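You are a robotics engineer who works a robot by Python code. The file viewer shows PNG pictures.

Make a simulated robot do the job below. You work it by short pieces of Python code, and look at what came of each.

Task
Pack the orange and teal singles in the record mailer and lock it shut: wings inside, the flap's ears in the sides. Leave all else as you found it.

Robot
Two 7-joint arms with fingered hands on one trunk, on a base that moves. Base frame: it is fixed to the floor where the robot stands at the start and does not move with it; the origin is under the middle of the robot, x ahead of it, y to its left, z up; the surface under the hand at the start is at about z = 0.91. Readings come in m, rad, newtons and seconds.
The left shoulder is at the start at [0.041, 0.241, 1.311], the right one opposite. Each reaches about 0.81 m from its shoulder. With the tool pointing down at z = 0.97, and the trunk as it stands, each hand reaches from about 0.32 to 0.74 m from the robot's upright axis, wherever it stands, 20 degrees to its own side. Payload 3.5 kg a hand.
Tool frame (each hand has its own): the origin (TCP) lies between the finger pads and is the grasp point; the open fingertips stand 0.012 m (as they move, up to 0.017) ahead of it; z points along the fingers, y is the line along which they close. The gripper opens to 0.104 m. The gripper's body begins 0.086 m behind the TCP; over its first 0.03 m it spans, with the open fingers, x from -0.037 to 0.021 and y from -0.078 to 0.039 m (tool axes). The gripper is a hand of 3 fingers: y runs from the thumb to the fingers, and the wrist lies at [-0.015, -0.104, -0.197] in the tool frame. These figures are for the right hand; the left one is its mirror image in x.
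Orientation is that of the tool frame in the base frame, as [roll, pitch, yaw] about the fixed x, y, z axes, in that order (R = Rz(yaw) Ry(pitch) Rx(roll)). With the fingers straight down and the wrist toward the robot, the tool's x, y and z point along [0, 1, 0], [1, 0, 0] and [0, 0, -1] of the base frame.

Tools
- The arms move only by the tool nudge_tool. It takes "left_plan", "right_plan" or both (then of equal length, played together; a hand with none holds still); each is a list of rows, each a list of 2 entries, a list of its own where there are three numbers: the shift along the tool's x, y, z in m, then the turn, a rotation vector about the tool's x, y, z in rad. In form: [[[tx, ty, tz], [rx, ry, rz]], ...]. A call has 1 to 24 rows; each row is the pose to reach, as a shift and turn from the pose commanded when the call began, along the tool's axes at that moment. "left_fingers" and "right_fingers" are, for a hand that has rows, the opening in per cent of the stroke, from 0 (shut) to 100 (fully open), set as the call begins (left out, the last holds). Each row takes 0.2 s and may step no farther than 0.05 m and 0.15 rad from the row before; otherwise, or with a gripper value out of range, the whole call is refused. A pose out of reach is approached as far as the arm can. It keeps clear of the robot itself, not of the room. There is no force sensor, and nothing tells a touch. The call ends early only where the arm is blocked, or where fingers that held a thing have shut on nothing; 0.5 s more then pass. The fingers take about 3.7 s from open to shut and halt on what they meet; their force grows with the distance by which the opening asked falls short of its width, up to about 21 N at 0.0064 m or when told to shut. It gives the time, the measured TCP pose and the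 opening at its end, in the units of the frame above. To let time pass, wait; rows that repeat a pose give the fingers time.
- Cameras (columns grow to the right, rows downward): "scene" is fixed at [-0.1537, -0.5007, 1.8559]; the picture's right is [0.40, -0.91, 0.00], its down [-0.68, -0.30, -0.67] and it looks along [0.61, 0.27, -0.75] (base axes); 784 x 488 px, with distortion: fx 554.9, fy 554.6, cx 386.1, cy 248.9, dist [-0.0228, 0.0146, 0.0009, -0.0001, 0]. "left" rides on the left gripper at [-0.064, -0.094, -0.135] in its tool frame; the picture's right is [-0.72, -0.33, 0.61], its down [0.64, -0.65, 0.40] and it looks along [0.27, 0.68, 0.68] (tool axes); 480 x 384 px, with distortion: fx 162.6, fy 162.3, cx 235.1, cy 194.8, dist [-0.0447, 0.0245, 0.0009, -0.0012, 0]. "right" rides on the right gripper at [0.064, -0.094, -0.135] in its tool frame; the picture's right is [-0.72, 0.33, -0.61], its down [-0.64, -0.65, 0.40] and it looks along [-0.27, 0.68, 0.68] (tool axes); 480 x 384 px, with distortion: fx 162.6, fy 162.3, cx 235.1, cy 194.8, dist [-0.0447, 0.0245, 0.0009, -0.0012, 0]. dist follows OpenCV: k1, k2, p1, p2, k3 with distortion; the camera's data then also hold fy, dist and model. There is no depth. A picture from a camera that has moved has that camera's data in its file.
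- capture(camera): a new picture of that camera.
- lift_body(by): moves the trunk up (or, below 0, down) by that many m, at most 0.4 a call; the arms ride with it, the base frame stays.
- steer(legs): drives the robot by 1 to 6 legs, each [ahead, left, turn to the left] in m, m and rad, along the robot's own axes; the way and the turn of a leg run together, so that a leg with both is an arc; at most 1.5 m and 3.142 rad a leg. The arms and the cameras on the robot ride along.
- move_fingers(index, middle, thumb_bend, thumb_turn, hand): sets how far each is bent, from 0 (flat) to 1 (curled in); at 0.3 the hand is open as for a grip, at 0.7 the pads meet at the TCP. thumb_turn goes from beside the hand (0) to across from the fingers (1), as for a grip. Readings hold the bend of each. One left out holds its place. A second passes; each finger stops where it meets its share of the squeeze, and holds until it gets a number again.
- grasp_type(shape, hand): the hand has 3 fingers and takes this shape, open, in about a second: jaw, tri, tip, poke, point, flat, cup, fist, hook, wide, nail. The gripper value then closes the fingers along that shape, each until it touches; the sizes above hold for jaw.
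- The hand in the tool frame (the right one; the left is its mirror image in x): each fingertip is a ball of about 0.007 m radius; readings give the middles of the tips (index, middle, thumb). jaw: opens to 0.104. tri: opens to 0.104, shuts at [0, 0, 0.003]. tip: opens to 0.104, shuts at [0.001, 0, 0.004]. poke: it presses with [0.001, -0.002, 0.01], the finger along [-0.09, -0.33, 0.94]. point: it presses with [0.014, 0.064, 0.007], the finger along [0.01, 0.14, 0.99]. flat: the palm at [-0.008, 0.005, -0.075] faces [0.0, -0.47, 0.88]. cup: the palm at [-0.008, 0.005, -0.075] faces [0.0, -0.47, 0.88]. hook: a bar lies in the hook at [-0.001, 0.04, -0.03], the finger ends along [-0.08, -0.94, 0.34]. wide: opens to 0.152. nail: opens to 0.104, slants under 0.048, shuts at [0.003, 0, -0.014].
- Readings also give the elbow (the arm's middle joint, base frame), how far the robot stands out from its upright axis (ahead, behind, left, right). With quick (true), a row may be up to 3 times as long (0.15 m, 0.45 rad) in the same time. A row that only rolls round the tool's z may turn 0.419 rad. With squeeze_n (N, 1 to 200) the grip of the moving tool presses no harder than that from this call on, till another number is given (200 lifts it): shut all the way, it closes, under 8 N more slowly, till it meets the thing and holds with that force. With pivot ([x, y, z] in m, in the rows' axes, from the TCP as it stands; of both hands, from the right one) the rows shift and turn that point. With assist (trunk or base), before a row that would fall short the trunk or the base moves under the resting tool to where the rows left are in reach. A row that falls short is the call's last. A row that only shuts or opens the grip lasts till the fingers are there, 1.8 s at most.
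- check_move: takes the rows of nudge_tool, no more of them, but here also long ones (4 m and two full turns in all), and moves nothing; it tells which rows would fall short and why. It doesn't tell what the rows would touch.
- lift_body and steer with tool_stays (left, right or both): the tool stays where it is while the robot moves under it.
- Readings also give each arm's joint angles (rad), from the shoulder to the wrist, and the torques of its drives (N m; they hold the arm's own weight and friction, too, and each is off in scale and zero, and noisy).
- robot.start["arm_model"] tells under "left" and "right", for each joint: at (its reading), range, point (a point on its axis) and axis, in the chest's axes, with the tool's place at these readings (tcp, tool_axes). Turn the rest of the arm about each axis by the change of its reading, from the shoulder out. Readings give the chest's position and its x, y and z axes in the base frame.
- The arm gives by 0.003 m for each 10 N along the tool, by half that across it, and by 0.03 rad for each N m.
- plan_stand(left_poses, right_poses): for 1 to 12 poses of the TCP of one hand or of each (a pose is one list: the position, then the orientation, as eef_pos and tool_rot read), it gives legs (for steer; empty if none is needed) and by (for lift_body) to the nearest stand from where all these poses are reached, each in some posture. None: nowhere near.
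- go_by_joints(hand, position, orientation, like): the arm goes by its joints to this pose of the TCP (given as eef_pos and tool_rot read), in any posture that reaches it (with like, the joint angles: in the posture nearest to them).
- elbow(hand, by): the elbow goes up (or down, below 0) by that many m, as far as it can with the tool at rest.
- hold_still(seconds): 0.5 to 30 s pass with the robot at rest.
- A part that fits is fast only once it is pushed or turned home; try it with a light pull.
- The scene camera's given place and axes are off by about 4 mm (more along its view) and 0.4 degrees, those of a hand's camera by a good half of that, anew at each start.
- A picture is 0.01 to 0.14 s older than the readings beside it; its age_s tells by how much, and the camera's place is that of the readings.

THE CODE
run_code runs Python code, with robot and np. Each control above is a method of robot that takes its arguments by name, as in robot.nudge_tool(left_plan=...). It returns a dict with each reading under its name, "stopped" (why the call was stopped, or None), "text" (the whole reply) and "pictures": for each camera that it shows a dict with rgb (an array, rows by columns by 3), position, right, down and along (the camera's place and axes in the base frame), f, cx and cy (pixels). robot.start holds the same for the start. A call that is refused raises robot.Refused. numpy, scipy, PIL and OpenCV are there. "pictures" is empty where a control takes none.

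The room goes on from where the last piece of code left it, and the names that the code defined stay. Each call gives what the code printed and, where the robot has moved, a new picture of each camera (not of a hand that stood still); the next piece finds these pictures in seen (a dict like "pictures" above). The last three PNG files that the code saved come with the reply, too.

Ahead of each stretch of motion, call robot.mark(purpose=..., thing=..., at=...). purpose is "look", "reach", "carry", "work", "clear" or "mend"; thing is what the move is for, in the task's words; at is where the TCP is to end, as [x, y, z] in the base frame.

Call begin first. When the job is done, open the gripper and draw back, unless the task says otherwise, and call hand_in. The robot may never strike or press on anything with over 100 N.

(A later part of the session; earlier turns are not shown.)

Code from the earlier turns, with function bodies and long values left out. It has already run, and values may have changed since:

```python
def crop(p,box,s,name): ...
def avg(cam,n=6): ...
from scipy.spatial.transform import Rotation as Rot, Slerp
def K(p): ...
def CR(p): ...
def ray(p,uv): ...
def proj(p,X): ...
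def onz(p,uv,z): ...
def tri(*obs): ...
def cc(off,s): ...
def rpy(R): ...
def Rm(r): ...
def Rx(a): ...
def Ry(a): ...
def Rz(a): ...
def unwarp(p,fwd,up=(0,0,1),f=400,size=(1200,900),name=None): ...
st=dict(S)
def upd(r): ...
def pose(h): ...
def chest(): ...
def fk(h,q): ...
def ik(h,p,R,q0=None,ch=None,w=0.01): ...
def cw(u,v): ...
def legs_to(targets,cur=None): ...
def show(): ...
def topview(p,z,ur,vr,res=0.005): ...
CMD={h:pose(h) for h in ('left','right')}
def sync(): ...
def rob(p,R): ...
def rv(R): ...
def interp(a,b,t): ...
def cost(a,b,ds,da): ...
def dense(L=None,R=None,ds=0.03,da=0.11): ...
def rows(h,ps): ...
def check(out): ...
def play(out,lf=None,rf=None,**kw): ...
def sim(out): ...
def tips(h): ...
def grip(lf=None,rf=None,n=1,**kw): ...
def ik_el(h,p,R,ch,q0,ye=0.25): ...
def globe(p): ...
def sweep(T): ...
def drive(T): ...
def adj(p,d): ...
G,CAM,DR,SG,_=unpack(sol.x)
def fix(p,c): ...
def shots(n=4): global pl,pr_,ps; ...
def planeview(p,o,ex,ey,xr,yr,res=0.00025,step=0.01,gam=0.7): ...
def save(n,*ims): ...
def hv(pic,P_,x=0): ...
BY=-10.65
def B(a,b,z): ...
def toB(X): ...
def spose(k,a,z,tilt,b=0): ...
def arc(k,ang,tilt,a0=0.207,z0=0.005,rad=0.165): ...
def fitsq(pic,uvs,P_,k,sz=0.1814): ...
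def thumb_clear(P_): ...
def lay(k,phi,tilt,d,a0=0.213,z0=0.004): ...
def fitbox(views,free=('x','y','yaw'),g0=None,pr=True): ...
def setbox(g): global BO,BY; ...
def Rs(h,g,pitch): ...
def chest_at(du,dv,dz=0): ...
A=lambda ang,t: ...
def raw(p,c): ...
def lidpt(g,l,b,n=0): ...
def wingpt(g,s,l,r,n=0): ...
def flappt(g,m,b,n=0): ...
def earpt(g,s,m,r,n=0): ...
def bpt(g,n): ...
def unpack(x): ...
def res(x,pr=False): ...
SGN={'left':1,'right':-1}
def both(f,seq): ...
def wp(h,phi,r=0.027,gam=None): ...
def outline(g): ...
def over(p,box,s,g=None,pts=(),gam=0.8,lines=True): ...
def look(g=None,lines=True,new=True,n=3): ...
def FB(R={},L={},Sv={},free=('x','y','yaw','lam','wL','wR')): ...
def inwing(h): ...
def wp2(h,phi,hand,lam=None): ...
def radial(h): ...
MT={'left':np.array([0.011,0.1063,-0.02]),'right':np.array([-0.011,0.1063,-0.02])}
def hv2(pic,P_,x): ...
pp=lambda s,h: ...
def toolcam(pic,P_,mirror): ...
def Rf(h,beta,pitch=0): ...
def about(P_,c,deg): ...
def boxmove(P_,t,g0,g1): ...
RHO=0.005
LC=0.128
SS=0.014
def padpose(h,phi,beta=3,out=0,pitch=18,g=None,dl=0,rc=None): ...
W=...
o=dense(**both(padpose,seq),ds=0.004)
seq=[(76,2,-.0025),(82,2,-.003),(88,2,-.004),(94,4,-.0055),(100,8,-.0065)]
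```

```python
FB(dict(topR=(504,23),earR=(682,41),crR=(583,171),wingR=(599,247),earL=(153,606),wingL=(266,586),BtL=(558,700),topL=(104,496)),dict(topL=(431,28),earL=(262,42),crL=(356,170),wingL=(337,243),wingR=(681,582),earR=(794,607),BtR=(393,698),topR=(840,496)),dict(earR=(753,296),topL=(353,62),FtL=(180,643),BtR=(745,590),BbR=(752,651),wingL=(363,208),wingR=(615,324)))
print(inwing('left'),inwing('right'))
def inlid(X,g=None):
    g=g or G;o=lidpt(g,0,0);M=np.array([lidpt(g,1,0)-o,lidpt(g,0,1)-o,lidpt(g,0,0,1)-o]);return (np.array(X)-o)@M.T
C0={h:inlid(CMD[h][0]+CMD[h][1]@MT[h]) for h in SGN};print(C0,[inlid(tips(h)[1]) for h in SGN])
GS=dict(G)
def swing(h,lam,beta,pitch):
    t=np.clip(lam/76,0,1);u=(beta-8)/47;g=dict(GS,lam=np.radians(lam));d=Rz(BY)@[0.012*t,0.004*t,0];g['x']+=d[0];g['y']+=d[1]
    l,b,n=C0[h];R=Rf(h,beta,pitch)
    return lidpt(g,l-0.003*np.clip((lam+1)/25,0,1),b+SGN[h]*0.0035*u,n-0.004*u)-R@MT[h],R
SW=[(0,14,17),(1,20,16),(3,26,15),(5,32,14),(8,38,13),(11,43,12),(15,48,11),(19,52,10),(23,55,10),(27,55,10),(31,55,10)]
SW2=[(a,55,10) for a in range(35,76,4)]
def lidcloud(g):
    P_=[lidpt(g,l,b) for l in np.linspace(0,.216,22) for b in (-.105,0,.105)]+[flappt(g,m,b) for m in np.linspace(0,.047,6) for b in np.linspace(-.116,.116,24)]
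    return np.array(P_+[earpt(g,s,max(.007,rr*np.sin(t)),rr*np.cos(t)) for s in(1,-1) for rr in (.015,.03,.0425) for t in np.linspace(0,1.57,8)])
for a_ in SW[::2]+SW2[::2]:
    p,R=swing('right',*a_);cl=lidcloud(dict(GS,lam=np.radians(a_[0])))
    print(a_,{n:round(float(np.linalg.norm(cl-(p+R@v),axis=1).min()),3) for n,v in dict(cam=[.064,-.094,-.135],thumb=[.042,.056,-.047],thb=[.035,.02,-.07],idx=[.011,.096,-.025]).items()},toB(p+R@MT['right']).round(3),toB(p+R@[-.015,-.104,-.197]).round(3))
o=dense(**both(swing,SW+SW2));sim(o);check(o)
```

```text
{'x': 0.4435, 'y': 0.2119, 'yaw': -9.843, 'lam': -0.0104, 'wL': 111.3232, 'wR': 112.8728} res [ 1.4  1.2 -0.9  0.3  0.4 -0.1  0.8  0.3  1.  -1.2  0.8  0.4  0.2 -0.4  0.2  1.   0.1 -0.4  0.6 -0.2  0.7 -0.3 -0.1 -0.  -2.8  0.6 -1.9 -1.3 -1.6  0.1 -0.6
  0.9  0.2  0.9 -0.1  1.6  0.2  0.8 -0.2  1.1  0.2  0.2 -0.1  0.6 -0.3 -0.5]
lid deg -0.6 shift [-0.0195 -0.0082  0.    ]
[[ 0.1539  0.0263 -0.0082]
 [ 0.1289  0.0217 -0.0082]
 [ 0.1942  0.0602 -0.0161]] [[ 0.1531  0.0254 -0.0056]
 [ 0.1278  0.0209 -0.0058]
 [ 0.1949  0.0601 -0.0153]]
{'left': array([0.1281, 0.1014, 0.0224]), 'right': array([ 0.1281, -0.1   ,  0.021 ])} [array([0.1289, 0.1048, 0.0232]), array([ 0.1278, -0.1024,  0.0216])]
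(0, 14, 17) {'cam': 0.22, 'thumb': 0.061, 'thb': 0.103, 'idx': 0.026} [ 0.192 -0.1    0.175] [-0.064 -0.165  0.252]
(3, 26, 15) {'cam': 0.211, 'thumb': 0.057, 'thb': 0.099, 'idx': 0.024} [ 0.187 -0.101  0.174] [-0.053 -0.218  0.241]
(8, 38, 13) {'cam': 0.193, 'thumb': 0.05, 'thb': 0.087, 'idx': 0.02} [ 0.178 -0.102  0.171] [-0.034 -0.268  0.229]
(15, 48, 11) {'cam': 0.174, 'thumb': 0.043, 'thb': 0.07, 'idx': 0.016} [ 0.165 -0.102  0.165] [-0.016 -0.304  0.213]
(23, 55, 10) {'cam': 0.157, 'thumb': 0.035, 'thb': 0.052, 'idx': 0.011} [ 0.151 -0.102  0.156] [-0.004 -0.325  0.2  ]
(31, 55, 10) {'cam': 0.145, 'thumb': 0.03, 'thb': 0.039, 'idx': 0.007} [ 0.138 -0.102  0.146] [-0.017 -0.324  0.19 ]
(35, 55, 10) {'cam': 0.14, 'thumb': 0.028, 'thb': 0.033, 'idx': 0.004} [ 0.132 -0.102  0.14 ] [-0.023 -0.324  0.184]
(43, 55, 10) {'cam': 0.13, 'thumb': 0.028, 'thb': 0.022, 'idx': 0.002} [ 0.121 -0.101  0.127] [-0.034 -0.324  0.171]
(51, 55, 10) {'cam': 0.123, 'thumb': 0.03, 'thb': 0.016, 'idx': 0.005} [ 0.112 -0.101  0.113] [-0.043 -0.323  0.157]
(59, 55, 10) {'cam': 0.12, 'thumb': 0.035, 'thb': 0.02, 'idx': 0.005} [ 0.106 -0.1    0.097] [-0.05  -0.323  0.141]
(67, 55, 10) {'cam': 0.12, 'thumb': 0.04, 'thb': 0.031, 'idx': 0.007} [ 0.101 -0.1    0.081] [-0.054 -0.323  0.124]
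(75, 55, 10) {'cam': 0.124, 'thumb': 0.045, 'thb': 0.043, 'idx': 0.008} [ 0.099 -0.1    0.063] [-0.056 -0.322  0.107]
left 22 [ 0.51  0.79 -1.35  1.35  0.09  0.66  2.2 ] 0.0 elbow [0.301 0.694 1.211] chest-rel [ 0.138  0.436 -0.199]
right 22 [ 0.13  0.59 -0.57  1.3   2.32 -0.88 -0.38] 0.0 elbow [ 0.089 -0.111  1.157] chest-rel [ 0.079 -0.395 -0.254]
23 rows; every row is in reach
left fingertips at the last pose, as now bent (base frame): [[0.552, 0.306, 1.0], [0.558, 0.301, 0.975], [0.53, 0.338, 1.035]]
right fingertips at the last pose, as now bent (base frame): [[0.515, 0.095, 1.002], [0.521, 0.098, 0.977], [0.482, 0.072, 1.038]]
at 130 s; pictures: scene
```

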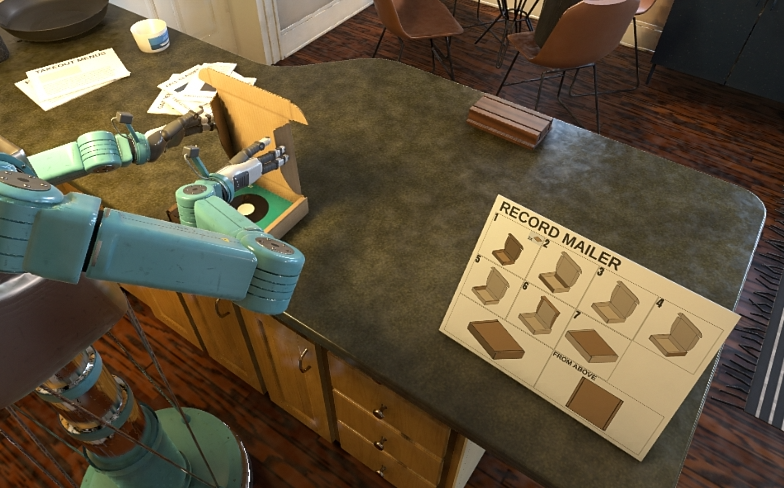

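```python
FD=np.array([0,.766,.643]);FM=np.array([0,-.643,.766])
def Rf2(h,beta,pitch,roll): return Rf(h,beta,pitch)@Rot.from_rotvec(FD*np.radians(roll)*(-SGN[h])).as_matrix()
def swing(h,lam,beta,pitch,roll):
    t=np.clip(lam/76,0,1);u=(beta-8)/50;g=dict(GS,lam=np.radians(lam));d=Rz(BY)@[0.012*t,0.004*t,0];g['x']+=d[0];g['y']+=d[1]
    l,b,n=C0[h];R=Rf2(h,beta,pitch,roll)
    return lidpt(g,l-0.002*np.clip((lam+1)/25,0,1),b+SGN[h]*0.0045*u,n-0.003*u)-R@MT[h],R
SW=[(0,13,17,3),(1,18,16,6),(2,23,15,9),(4,28,14,12),(6,33,13,15),(9,38,12,18),(12,43,11,21),(15,48,10,24),(19,52,9,27),(23,55,8,30),(27,58,8,30),(31,58,8,30)]
SW2=[(a,58,8,30) for a in range(35,76,4)]
for a_ in SW[::3]+SW2[::2]:
  for h in SGN:
    p,R=swing(h,*a_);cl=lidcloud(dict(GS,lam=np.radians(a_[0])));m=np.array([-SGN[h],1,1])
    print(a_,{n:round(float(np.linalg.norm(cl-(p+R@(m*v)),axis=1).min()),3) for n,v in dict(cam=[.064,-.094,-.135],thumb=[.042,.056,-.047],thb=[.035,.02,-.07],idx=[.011,.096,-.025]).items()},toB(p+R@MT[h]).round(3),toB(p+R@(m*[.011,.096,-.025])).round(3),toB(p+R@(m*[-.015,-.104,-.197])).round(3))
o=dense(**both(swing,SW+SW2),da=0.12);sim(o);ok=check(o)
```

```text
(0, 13, 17, 3) {'cam': 0.22, 'thumb': 0.061, 'thb': 0.104, 'idx': 0.027} [0.19  0.102 0.175] [0.186 0.101 0.2  ] [-0.067  0.161  0.252]
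(0, 13, 17, 3) {'cam': 0.219, 'thumb': 0.06, 'thb': 0.102, 'idx': 0.026} [ 0.192 -0.1    0.175] [ 0.187 -0.1    0.2  ] [-0.066 -0.16   0.252]
(4, 28, 14, 12) {'cam': 0.204, 'thumb': 0.055, 'thb': 0.095, 'idx': 0.023} [0.183 0.103 0.173] [0.179 0.108 0.197] [-0.054  0.229  0.236]
(4, 28, 14, 12) {'cam': 0.202, 'thumb': 0.053, 'thb': 0.093, 'idx': 0.022} [ 0.184 -0.102  0.173] [ 0.18  -0.106  0.198] [-0.052 -0.227  0.236]
(12, 43, 11, 21) {'cam': 0.177, 'thumb': 0.043, 'thb': 0.069, 'idx': 0.018} [0.168 0.105 0.168] [0.166 0.114 0.191] [-0.031  0.289  0.216]
(12, 43, 11, 21) {'cam': 0.174, 'thumb': 0.042, 'thb': 0.068, 'idx': 0.016} [ 0.169 -0.103  0.168] [ 0.168 -0.111  0.191] [-0.029 -0.286  0.216]
(23, 55, 8, 30) {'cam': 0.158, 'thumb': 0.039, 'thb': 0.049, 'idx': 0.015} [0.149 0.107 0.156] [0.151 0.118 0.178] [-0.009  0.329  0.191]
(23, 55, 8, 30) {'cam': 0.155, 'thumb': 0.039, 'thb': 0.046, 'idx': 0.01} [ 0.15  -0.103  0.157] [ 0.152 -0.115  0.178] [-0.008 -0.325  0.191]
(35, 58, 8, 30) {'cam': 0.149, 'thumb': 0.046, 'thb': 0.042, 'idx': 0.015} [0.13  0.108 0.14 ] [0.132 0.119 0.161] [-0.016  0.338  0.174]
(35, 58, 8, 30) {'cam': 0.144, 'thumb': 0.047, 'thb': 0.038, 'idx': 0.01} [ 0.131 -0.103  0.14 ] [ 0.134 -0.114  0.162] [-0.015 -0.333  0.175]
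(43, 58, 8, 30) {'cam': 0.145, 'thumb': 0.053, 'thb': 0.042, 'idx': 0.015} [0.119 0.108 0.126] [0.122 0.12  0.148] [-0.027  0.339  0.161]
(43, 58, 8, 30) {'cam': 0.139, 'thumb': 0.05, 'thb': 0.038, 'idx': 0.01} [ 0.12  -0.102  0.127] [ 0.123 -0.114  0.149] [-0.026 -0.333  0.162]
(51, 58, 8, 30) {'cam': 0.143, 'thumb': 0.058, 'thb': 0.046, 'idx': 0.016} [0.11  0.109 0.112] [0.113 0.12  0.134] [-0.036  0.339  0.146]
(51, 58, 8, 30) {'cam': 0.137, 'thumb': 0.053, 'thb': 0.042, 'idx': 0.01} [ 0.111 -0.102  0.113] [ 0.114 -0.113  0.135] [-0.035 -0.332  0.147]
(59, 58, 8, 30) {'cam': 0.144, 'thumb': 0.061, 'thb': 0.052, 'idx': 0.017} [0.103 0.109 0.096] [0.106 0.12  0.118] [-0.042  0.339  0.13 ]
(59, 58, 8, 30) {'cam': 0.138, 'thumb': 0.056, 'thb': 0.048, 'idx': 0.011} [ 0.104 -0.101  0.097] [ 0.107 -0.113  0.119] [-0.042 -0.332  0.132]
(67, 58, 8, 30) {'cam': 0.147, 'thumb': 0.064, 'thb': 0.061, 'idx': 0.017} [0.099 0.109 0.079] [0.102 0.121 0.101] [-0.047  0.34   0.114]
(67, 58, 8, 30) {'cam': 0.14, 'thumb': 0.058, 'thb': 0.057, 'idx': 0.011} [ 0.1   -0.101  0.08 ] [ 0.103 -0.112  0.102] [-0.046 -0.331  0.115]
(75, 58, 8, 30) {'cam': 0.152, 'thumb': 0.066, 'thb': 0.07, 'idx': 0.018} [0.097 0.11  0.061] [0.1   0.121 0.083] [-0.049  0.34   0.096]
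(75, 58, 8, 30) {'cam': 0.145, 'thumb': 0.06, 'thb': 0.067, 'idx': 0.011} [ 0.098 -0.101  0.063] [ 0.101 -0.112  0.085] [-0.048 -0.331  0.097]
left 22 [ 0.5   0.76 -1.33  1.25  0.15  0.85  2.66] 0.0 elbow [0.303 0.687 1.206] chest-rel [ 0.141  0.429 -0.204]
right 22 [ 0.91  0.74 -2.03  1.2   0.72  1.04  2.38] 0.0 elbow [ 0.206 -0.163  1.251] chest-rel [ 0.202 -0.424 -0.158]
23 rows; every row is in reach
left fingertips at the last pose, as now bent (base frame): [[0.562, 0.313, 0.998], [0.557, 0.302, 0.975], [0.555, 0.353, 1.031]]
right fingertips at the last pose, as now bent (base frame): [[0.522, 0.085, 1.0], [0.52, 0.097, 0.977], [0.501, 0.05, 1.035]]
at 130 s; pictures: scene
```

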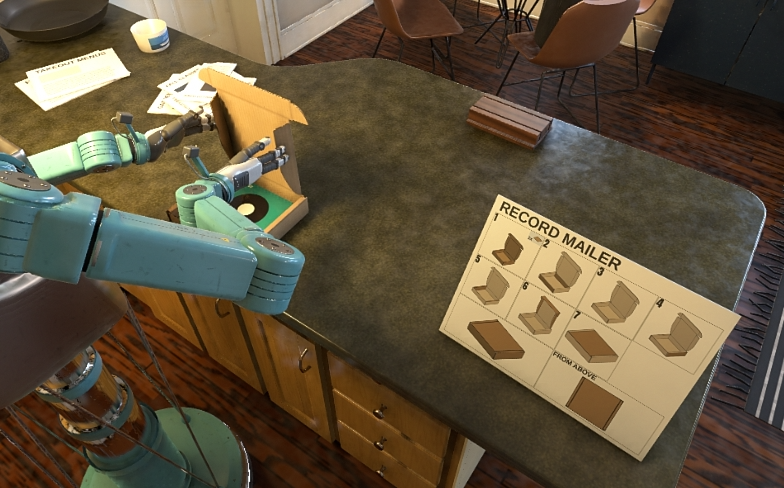

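```python
robot.mark(purpose="work",thing="mailer's lid, wings inside",at=swing('right',*SW2[-1])[0].tolist())
play(dense(**both(swing,SW),da=0.12))
d=Rz(BY)@[0.012*31/76,0.004*31/76,0];setbox(dict(GS,lam=np.radians(31),x=GS['x']+d[0],y=GS['y']+d[1],wL=103,wR=103))
RB,LB=(60,40,340,354),(140,40,420,354);tr,tl=cc(RB[:2],3.5),cc(LB[:2],3.5)
look();show();print(st['left_joint torques'],st['right_joint torques'])
```

```text
left err mm [-1.1 -1.4  0.3] rad 0.007 w 0.0
right err mm [-1.2 -0.5  0.4] rad 0.002 w 0.0
clock 133.3
stopped None
robot x, y, heading [0.0821, 0.2914, -0.185]
chest position [0.0888, 0.2905, 1.4128]
stands out [0.523, 0.24, 0.526, 0.467]
left [0.5094, 0.3243, 1.1197] [-0.979, 1.034, -2.992] w 0.0 flat [0.0, 0.0, 0.7, 0.0] 
  tips [[-0.0122, 0.0959, -0.0244], [0.011, 0.1063, -0.0195], [-0.0408, 0.0563, -0.047]] 
  q [0.667, 0.888, -1.344, 1.497, 0.157, 0.684, 2.803] elbow [0.3229, 0.7121, 1.2472]
right [0.469, 0.086, 1.1205] [-0.97, -1.031, -0.497] w 0.0 flat [0.0, 0.0, 0.7, 0.0] 
  tips [[0.0123, 0.0956, -0.0251], [-0.0107, 0.106, -0.0193], [0.0419, 0.0563, -0.0475]] 
  q [0.192, 0.576, -0.389, 1.433, 2.255, -0.981, 0.363] elbow [0.1033, -0.1175, 1.1611]
[10.76, 4.5, 4.3, 1.39, 0.2, 0.47, -0.07] [7.68, 4.55, 3.37, 4.77, 0.74, -0.06, -0.31]
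at 133 s; pictures: scene, right, left, a.png, b.png, c.png
```

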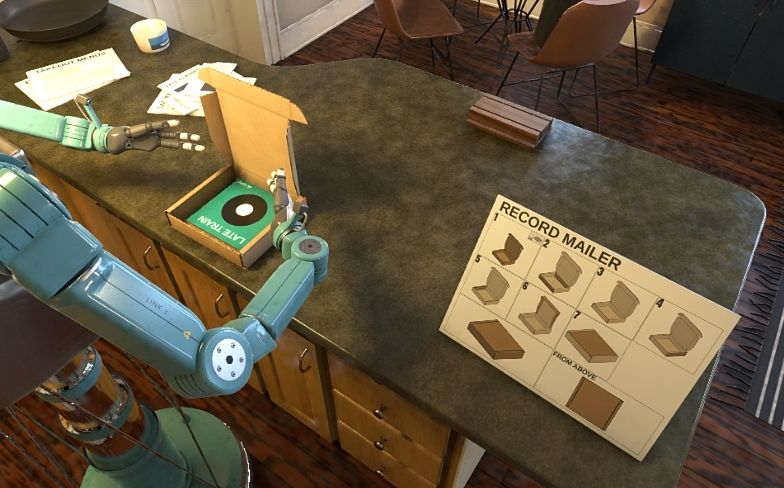

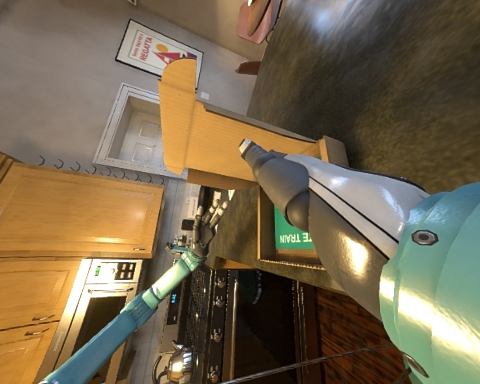

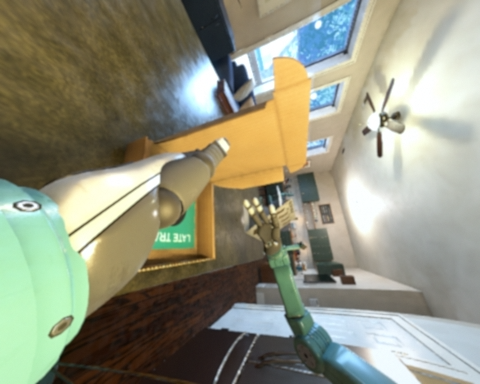

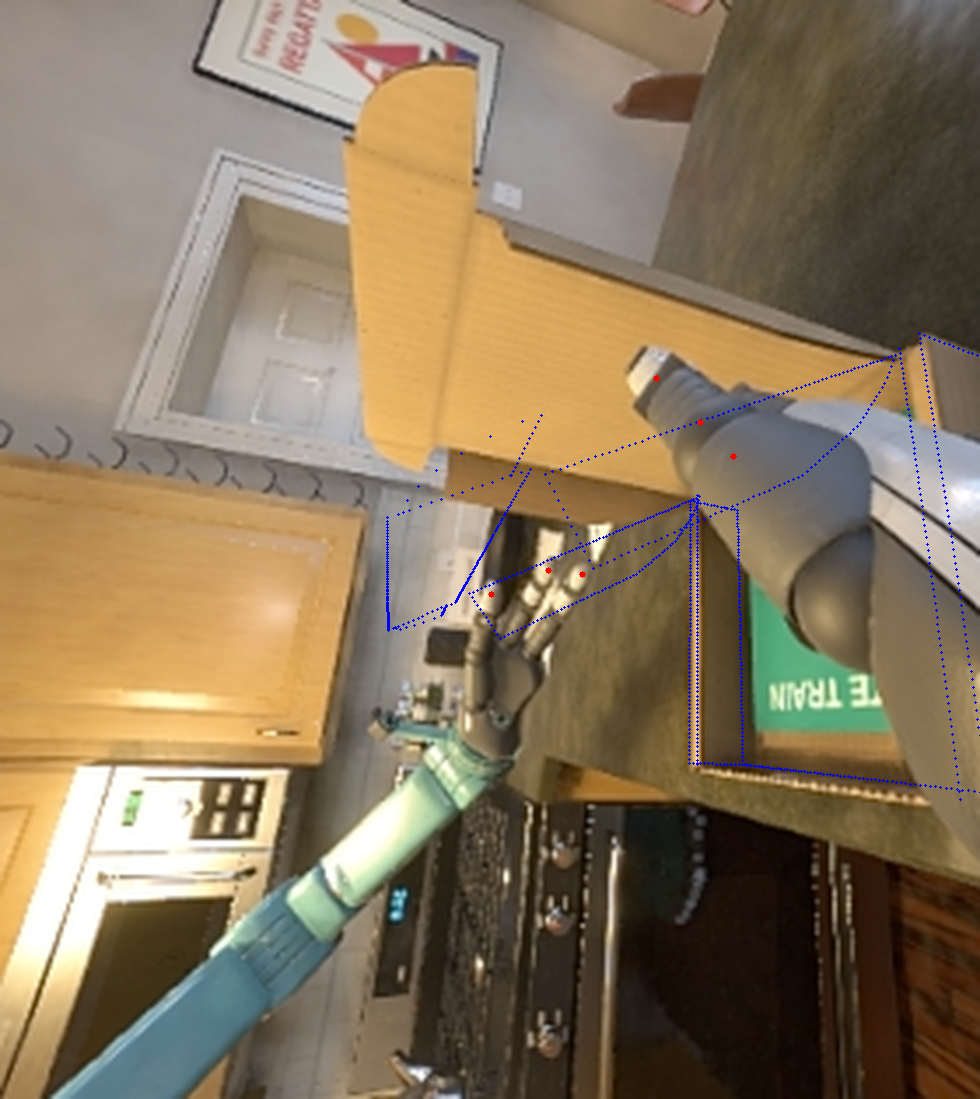

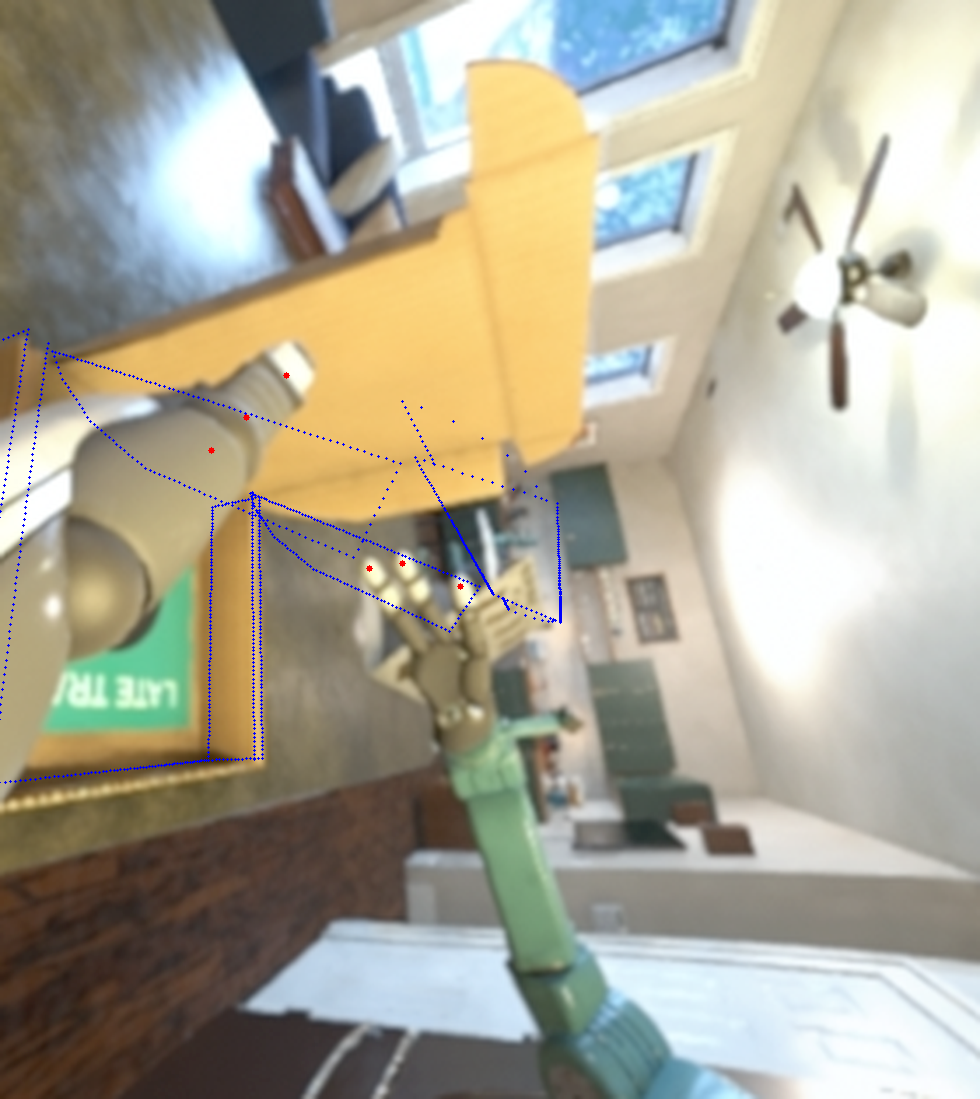

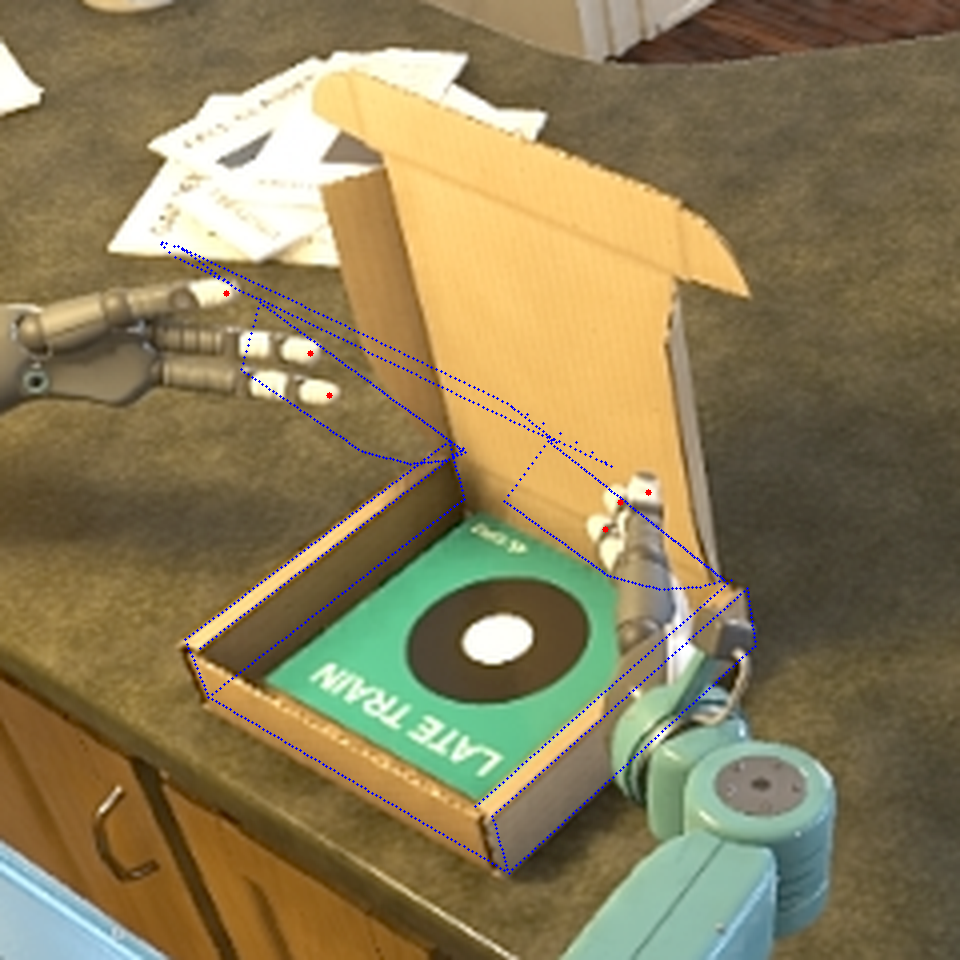

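```python
G.update(lam=0,wL=60,wR=60)
FB(dict(topR=(343,141),earR=(475,68),crR=(476,211),wingR=(510,248),earL=(422,473),wingL=(446,506),FtL=(690,767)),dict(topL=(600,135),earL=(467,63),crL=(467,208),wingL=(436,238),wingR=(503,495),earR=(528,466),FtR=(264,763),BtR=(258,495)),dict(earR=(750,298),topL=(349,68),FtL=(180,644),BtR=(745,590),wingL=(320,186),wingR=(665,341),FbR=(508,878),topR=(681,198)))
sync()
JT={'left':np.array([0,-0.0203,0.003]),'right':np.array([0,-0.0203,0.003])}
LY=0.16
def cage(h,lam,gam,w,n,pitch=18,g=None):
    g=dict(g or G,lam=np.radians(lam));R=Rz(BY)@Ry(-lam)@Rz(-BY)@Rs(h,gam,pitch)
    return lidpt(g,LY,SGN[h]*(g['wl']+w),n)-R@JT[h],R
def face(phi,r): f=np.radians(phi);return r*np.cos(f)+.009*np.sin(f),r*np.sin(f)-.009*np.cos(f)
lam0=np.degrees(G['lam'])
PRE=both(cage,[(lam0,100,0.045,0.023)])
W={k:[(B(0.12,SGN[h]*0.158,0.207),interp(CMD[h],PRE[k][0],0.6)[1]),PRE[k][0]] for k,h in (('L','left'),('R','right'))}
FOLD=[(lam0,100+4*i/5,*face(p,.033)) for i,p in enumerate((60,68,76,84,92,100))]
SWG=[(a,104+24*a/78,0.004+.001*a/78,-.009+.0405*np.cos(np.radians(14+24*a/78))) for a in np.linspace(4,78,19)]
F2=both(cage,FOLD+SWG)
o=dense(L=W['L']+F2['L'],R=W['R']+F2['R'],ds=0.02);check(o)
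for h,v in o.items():
    q=None
    for i,(p,M) in enumerate(v):
        q,e,pts=ik(h,p,M,q)
        if i%4==0 or i==len(v)-1: print(h,i,q.round(2),round(e,4),toB(pts[3]).round(2),toB(pts[5]).round(3))
```

```text
{'x': 0.4455, 'y': 0.2117, 'yaw': -9.4377, 'lam': -0.0078, 'wL': 55.8316, 'wR': 58.7239} res [ 0.   0.6 -0.2  1.3 -0.4  0.7 -0.8  0.3 -0.4 -0.1 -0.6 -1.9 -0.   0.5 -0.2  0.1  0.   1.   0.8 -0.3 -0.   0.1  0.4 -1.1 -0.1 -0.7 -0.2 -0.6  0.3  1.2  1.1
 -0.5  0.5 -0.2  0.6  0.2  0.1  0.1  0.5 -0.   0.9 -0.5  0.1 -0.4  0.4  1. ]
lid deg -0.4 shift [-0.0175 -0.0079  0.    ]
36 rows; every row is in reach
left fingertips at the last pose, as now bent (base frame): [[0.508, 0.258, 1.078], [0.532, 0.25, 1.082], [0.475, 0.298, 1.063]]
right fingertips at the last pose, as now bent (base frame): [[0.489, 0.148, 1.079], [0.514, 0.149, 1.083], [0.445, 0.12, 1.063]]
left 0 [ 0.7   0.89 -1.33  1.47  0.09  0.67  2.81] 0.0 [-0.2   0.47  0.34] [0.004 0.345 0.19 ]
left 4 [ 0.86  0.86 -1.35  1.3  -0.08  0.68  2.74] 0.0 [-0.17  0.47  0.36] [0.061 0.373 0.227]
left 8 [ 1.01  0.68 -1.39  0.99 -0.19  0.72  2.68] 0.0 [-0.12  0.42  0.37] [0.126 0.36  0.25 ]
left 12 [ 1.05  0.6  -1.4   0.94 -0.23  0.69  2.67] 0.0 [-0.11  0.4   0.37] [0.141 0.333 0.256]
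left 16 [ 1.06  0.56 -1.41  0.91 -0.24  0.72  2.67] 0.0 [-0.1   0.39  0.37] [0.145 0.318 0.255]
left 20 [ 0.91  0.64 -1.28  1.09 -0.23  0.72  2.3 ] 0.0 [-0.13  0.41  0.34] [0.111 0.321 0.234]
left 24 [ 0.78  0.68 -1.2   1.19 -0.21  0.76  1.92] 0.0 [-0.15  0.42  0.32] [0.079 0.322 0.208]
left 28 [ 0.68  0.68 -1.16  1.21 -0.21  0.81  1.55] 0.0 [-0.17  0.43  0.31] [0.052 0.321 0.179]
left 32 [ 0.59  0.66 -1.13  1.18 -0.24  0.87  1.19] 0.0 [-0.19  0.42  0.29] [0.03  0.319 0.147]
left 35 [ 0.53  0.61 -1.08  1.12 -0.3   0.91  0.94] 0.0 [-0.2   0.41  0.28] [0.016 0.316 0.121]
right 0 [ 0.25  0.58 -0.39  1.39  2.22 -1.    0.32] 0.0 [-0.27 -0.38  0.25] [ 0.001 -0.343  0.19 ]
right 4 [ 0.47  0.56 -0.4   1.17  2.09 -1.06  0.1 ] 0.0 [-0.22 -0.38  0.28] [ 0.06  -0.373  0.226]
right 8 [ 0.75  0.43 -0.45  0.82  1.98 -1.09 -0.14] 0.0 [-0.15 -0.34  0.31] [ 0.126 -0.361  0.25 ]
right 12 [ 0.8   0.37 -0.49  0.77  1.95 -1.05 -0.19] 0.0 [-0.13 -0.32  0.31] [ 0.141 -0.333  0.255]
right 16 [ 0.82  0.35 -0.53  0.76  1.97 -1.08 -0.2 ] 0.0 [-0.13 -0.32  0.32] [ 0.145 -0.318  0.255]
right 20 [ 0.65  0.39 -0.44  0.96  2.02 -1.08 -0.5 ] 0.0 [-0.16 -0.33  0.29] [ 0.111 -0.321  0.234]
right 24 [ 0.51  0.4  -0.37  1.08  2.05 -1.13 -0.83] 0.0 [-0.2  -0.33  0.26] [ 0.079 -0.322  0.208]
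right 28 [ 0.41  0.39 -0.32  1.11  2.06 -1.2  -1.19] 0.0 [-0.22 -0.33  0.25] [ 0.052 -0.321  0.179]
right 32 [ 0.34  0.34 -0.26  1.08  2.01 -1.27 -1.56] 0.0 [-0.24 -0.32  0.24] [ 0.03  -0.319  0.147]
right 35 [ 0.31  0.3  -0.22  1.02  1.96 -1.32 -1.86] 0.0 [-0.24 -0.31  0.23] [ 0.016 -0.316  0.121]
at 133 s; pictures: scene
```

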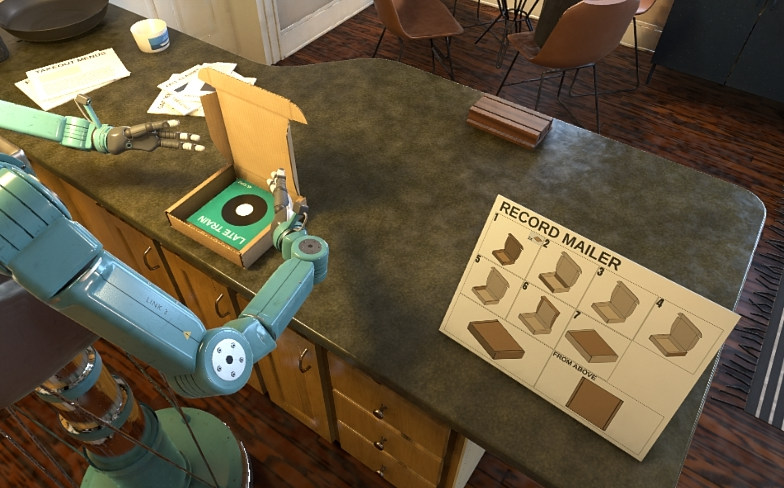

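```python
robot.mark(purpose="mend",thing="mailer's wings",at=F2['R'][5][0].tolist())
for h in SGN: r=upd(robot.grasp_type(shape='jaw',hand=h))
for h in SGN: JT[h]=np.array([0,-0.0257,0.003])
PRE=both(cage,[(lam0,100,0.04,0.0235)])
W={k:[(B(0.12,SGN[h]*0.165,0.207),interp(CMD[h],PRE[k][0],0.6)[1]),PRE[k][0]] for k,h in (('L','left'),('R','right'))}
play(dense(**W,ds=0.015),lf=35,rf=35);print(st['left_fingertips'],st['right_fingertips'],inwing('left'),inwing('right'))
if all(abs(st[h+'_fingertips'][2][1]+0.0257)<0.003 for h in SGN):
    robot.mark(purpose="work",thing="mailer's wings",at=F2['R'][5][0].tolist())
    FOLD=[(lam0,100+4*i/6,*face(p,.0335)) for i,p in enumerate((56,64,72,80,88,95,101))]
    play(dense(**both(cage,FOLD),ds=0.006));G.update(wL=97,wR=97)
RB,LB=(60,70,340,384),(140,70,420,384);tr,tl=cc(RB[:2],3.5),cc(LB[:2],3.5)
look();print(inwing('left'),inwing('right'))
```

```text
left err mm [ 1.9  0.8 -1.3] rad 0.008 w 0.037
right err mm [ 0.2  1.9 -0.6] rad 0.008 w 0.0356
[[-0.0056, 0.0254, 0.0037], [0.0116, 0.0248, 0.0041], [0.0001, -0.0264, 0.0034]] [[0.0059, 0.025, 0.0032], [-0.0111, 0.0255, 0.0045], [-0.0004, -0.0264, 0.0032]] [[ 0.1638 -0.0065 -0.0404]
 [ 0.1473 -0.004  -0.0446]
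 [ 0.1585  0.0417 -0.0213]] [[ 0.165  -0.0081 -0.0367]
 [ 0.1484 -0.0071 -0.0407]
 [ 0.1588  0.0406 -0.0201]]
left err mm [ 0.9  2.1 -0. ] rad 0.009 w 0.0381
right err mm [-0.2 -1.2  0.3] rad 0.005 w 0.0371
[[ 0.1653 -0.0136  0.0119]
 [ 0.1488 -0.0148  0.0071]
 [ 0.1588  0.0336 -0.0092]] [[ 0.1658 -0.0127  0.0123]
 [ 0.1492 -0.0146  0.0087]
 [ 0.1597  0.035  -0.0081]]
at 141 s; pictures: scene, right, left, a.png, b.png, c.png
```

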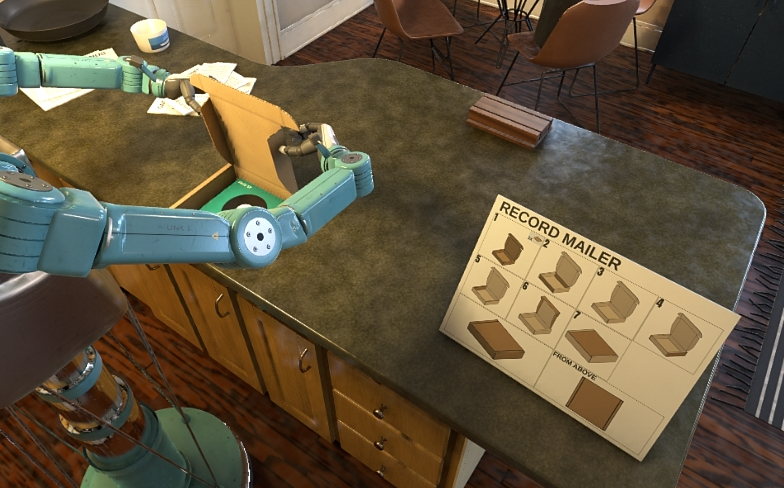

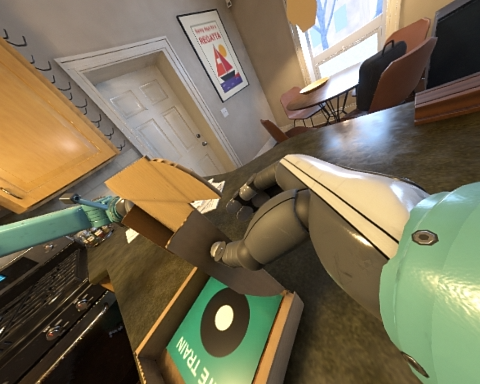

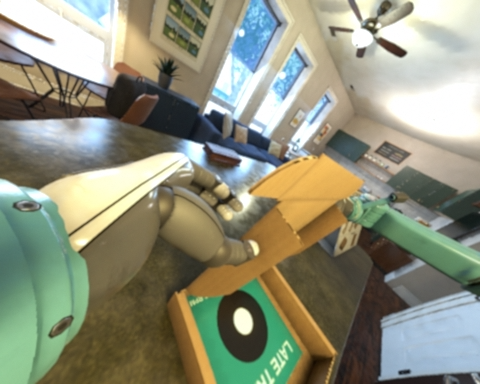

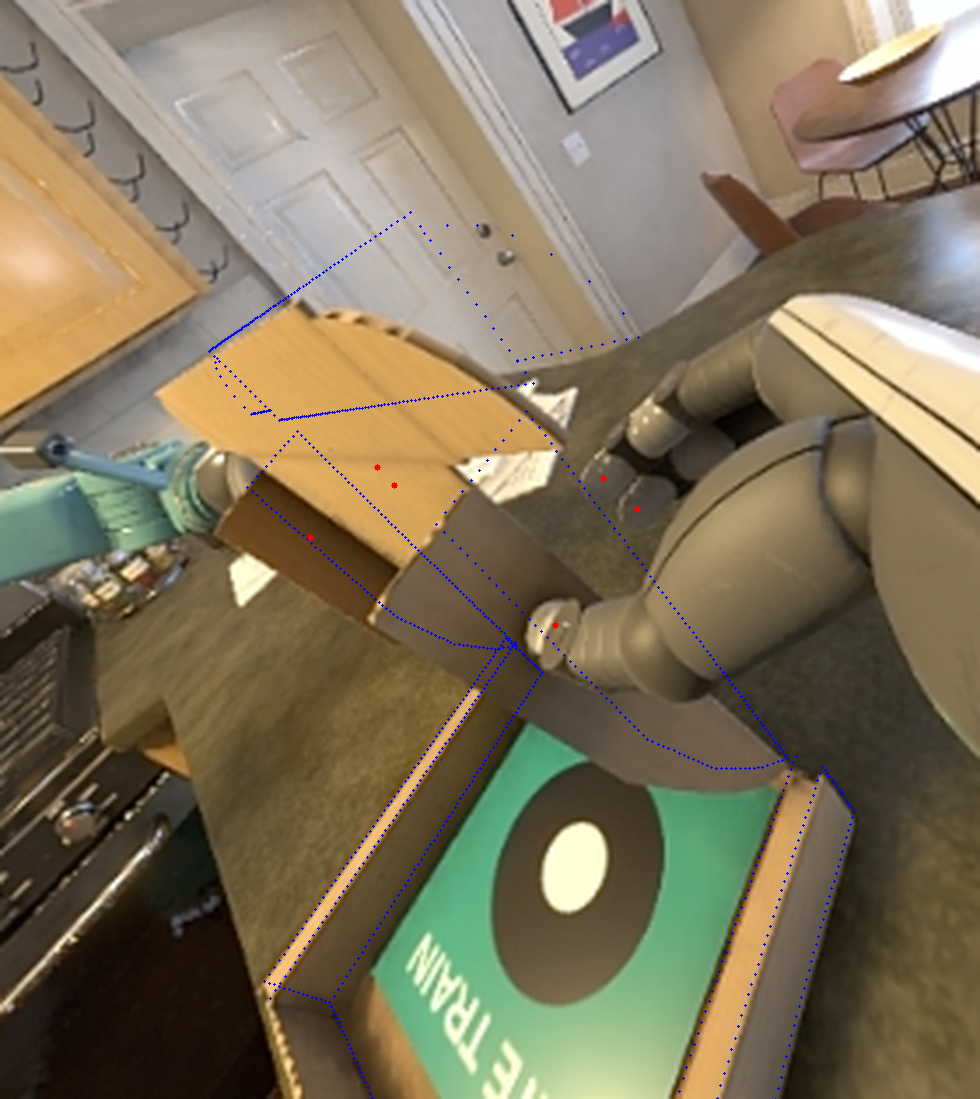

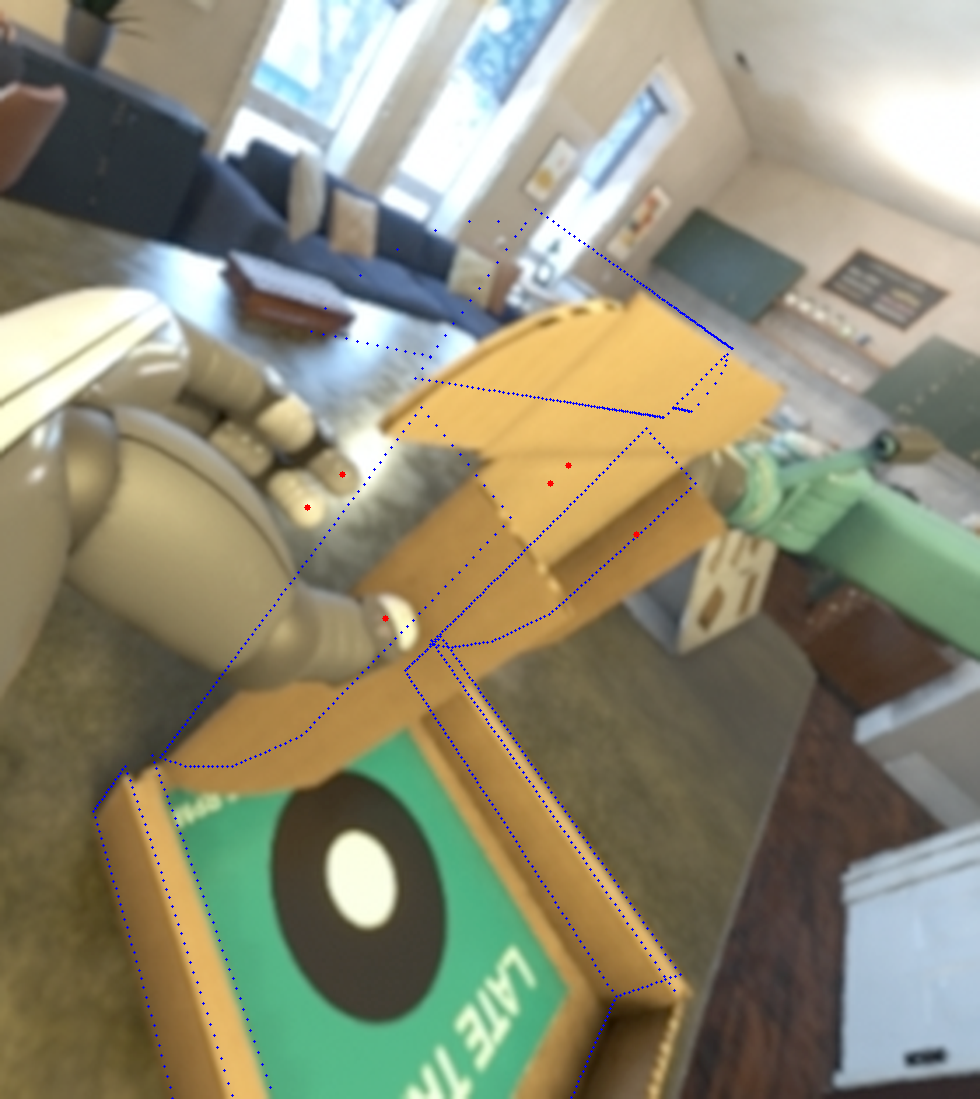

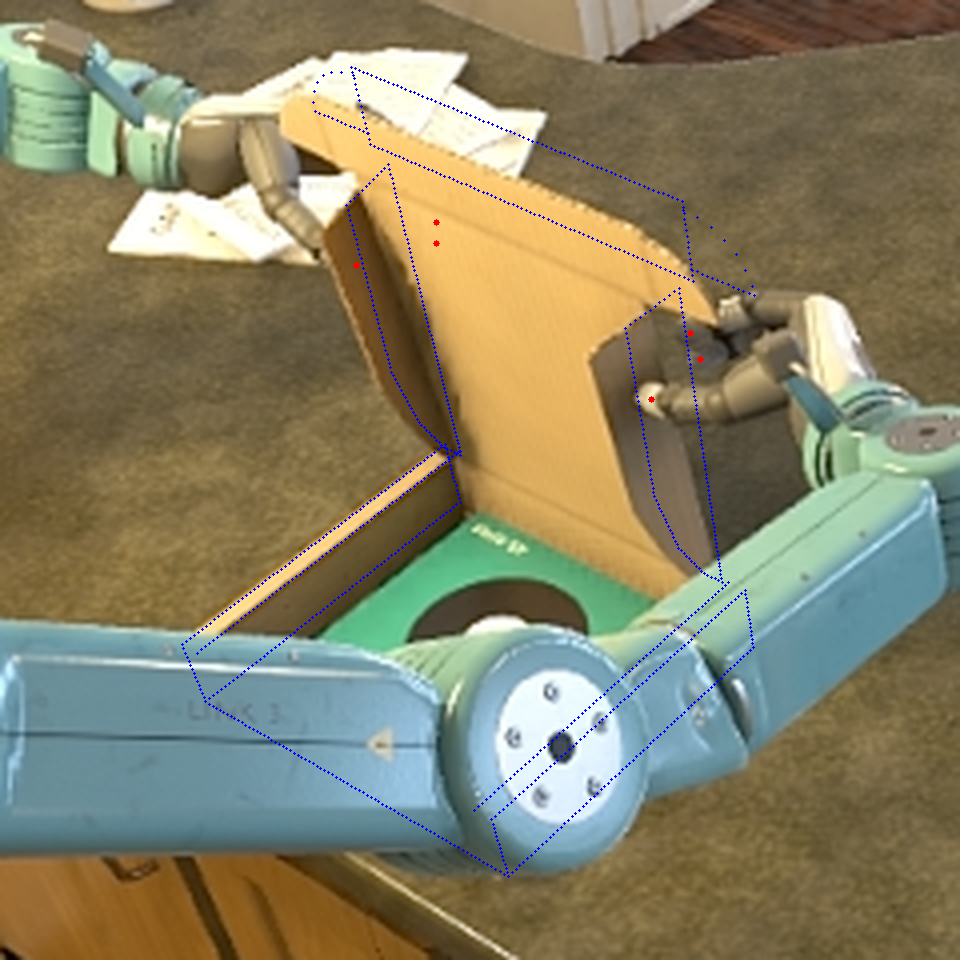

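```python
G['lam']=0.1
FB(dict(topR=(293,304),earR=(556,449),crR=(455,463),wingR=(371,621),topL=(156,394),wingL=(218,531),FtL=(262,990),BtR=(817,773),BbR=(854,825)),dict(topL=(641,294),earL=(386,433),wingL=(574,619),topR=(785,388),wingR=(727,527),FtR=(691,990),BtL=(128,776),BbL=(96,822)),dict(wingL=(321,233),wingR=(588,359),topR=(638,229)))
print(inwing('left'),inwing('right'));TL={h:inlid(CMD[h][0]+CMD[h][1]@JT[h]) for h in SGN};print(TL)
lam1=np.degrees(G['lam']);GS=dict(G)
wv=np.mean([abs(TL[h][1]) for h in SGN])-G['wl'];n1=np.mean([TL[h][2] for h in SGN]);LY=np.mean([TL[h][0] for h in SGN])-0.001;print(wv,n1,LY)
for h in SGN: JT[h]=np.array([0,-0.019,0.003])
def sw(h,a):
    t=(a-lam1)/(78-lam1);return cage(h,a,104+24*t,wv+0.001*t,n1,g=GS)
o=dense(**both(sw,list(np.linspace(lam1+3,45,10))),ds=0.02,da=0.14)
if 92<G['wL']<115 and 92<G['wR']<115 and check(o):
    robot.mark(purpose="work",thing="mailer's lid, wings inside",at=sw('right',78)[0].tolist())
    play(o,lf=22,rf=22);G['lam']=np.radians(45);look();print(inwing('left'),inwing('right'))
```

```text
{'x': 0.441, 'y': 0.2137, 'yaw': -9.6929, 'lam': 0.0969, 'wL': 101.3679, 'wR': 101.3681} res [-0.3 -0.1  0.5 -1.9 -4.1  0.  -0.1 -0.4 -0.6 -0.2 -1.1  0.2 -1.3  0.   0.3  1.6 -1.1 -0.8  1.7 -0.  -0.2 -1.2 -0.4 -2.8  1.   1.   0.8  0.6 -0.8 -0.5  0.
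  0.  -0.1 -0.4 -0.6  0.9  0.2  0.1  0.3  1.6]
lid deg 5.6 shift [-0.0222 -0.0068  0.    ]
[[ 0.1624 -0.0337  0.0172]
 [ 0.1459 -0.0336  0.0123]
 [ 0.1611  0.0122 -0.0073]] [[ 0.1629 -0.0337  0.0175]
 [ 0.1463 -0.0342  0.0137]
 [ 0.1621  0.0126 -0.0067]]
{'left': array([0.1623, 0.1072, 0.0134]), 'right': array([ 0.1622, -0.1079,  0.0125])}
0.0024414759590183216 0.012965508019621342 0.16127998085176204
11 rows; every row is in reach
left fingertips at the last pose, as now bent (base frame): [[0.566, 0.279, 1.096], [0.58, 0.281, 1.086], [0.544, 0.31, 1.059]]
right fingertips at the last pose, as now bent (base frame): [[0.537, 0.111, 1.096], [0.55, 0.104, 1.087], [0.506, 0.089, 1.06]]
left err mm [ 1.3  1.8 -2.1] rad 0.003 w 0.024
right err mm [-0.3 -0.9  1. ] rad 0.004 w 0.0215
[[ 0.1643 -0.0162  0.0178]
 [ 0.1483 -0.0187  0.0141]
 [ 0.1595  0.0137 -0.0074]] [[ 0.1673 -0.0139  0.0176]
 [ 0.1519 -0.0191  0.0144]
 [ 0.1611  0.012  -0.0072]]
at 144 s; pictures: scene, right, left, a.png, b.png, c.png
```

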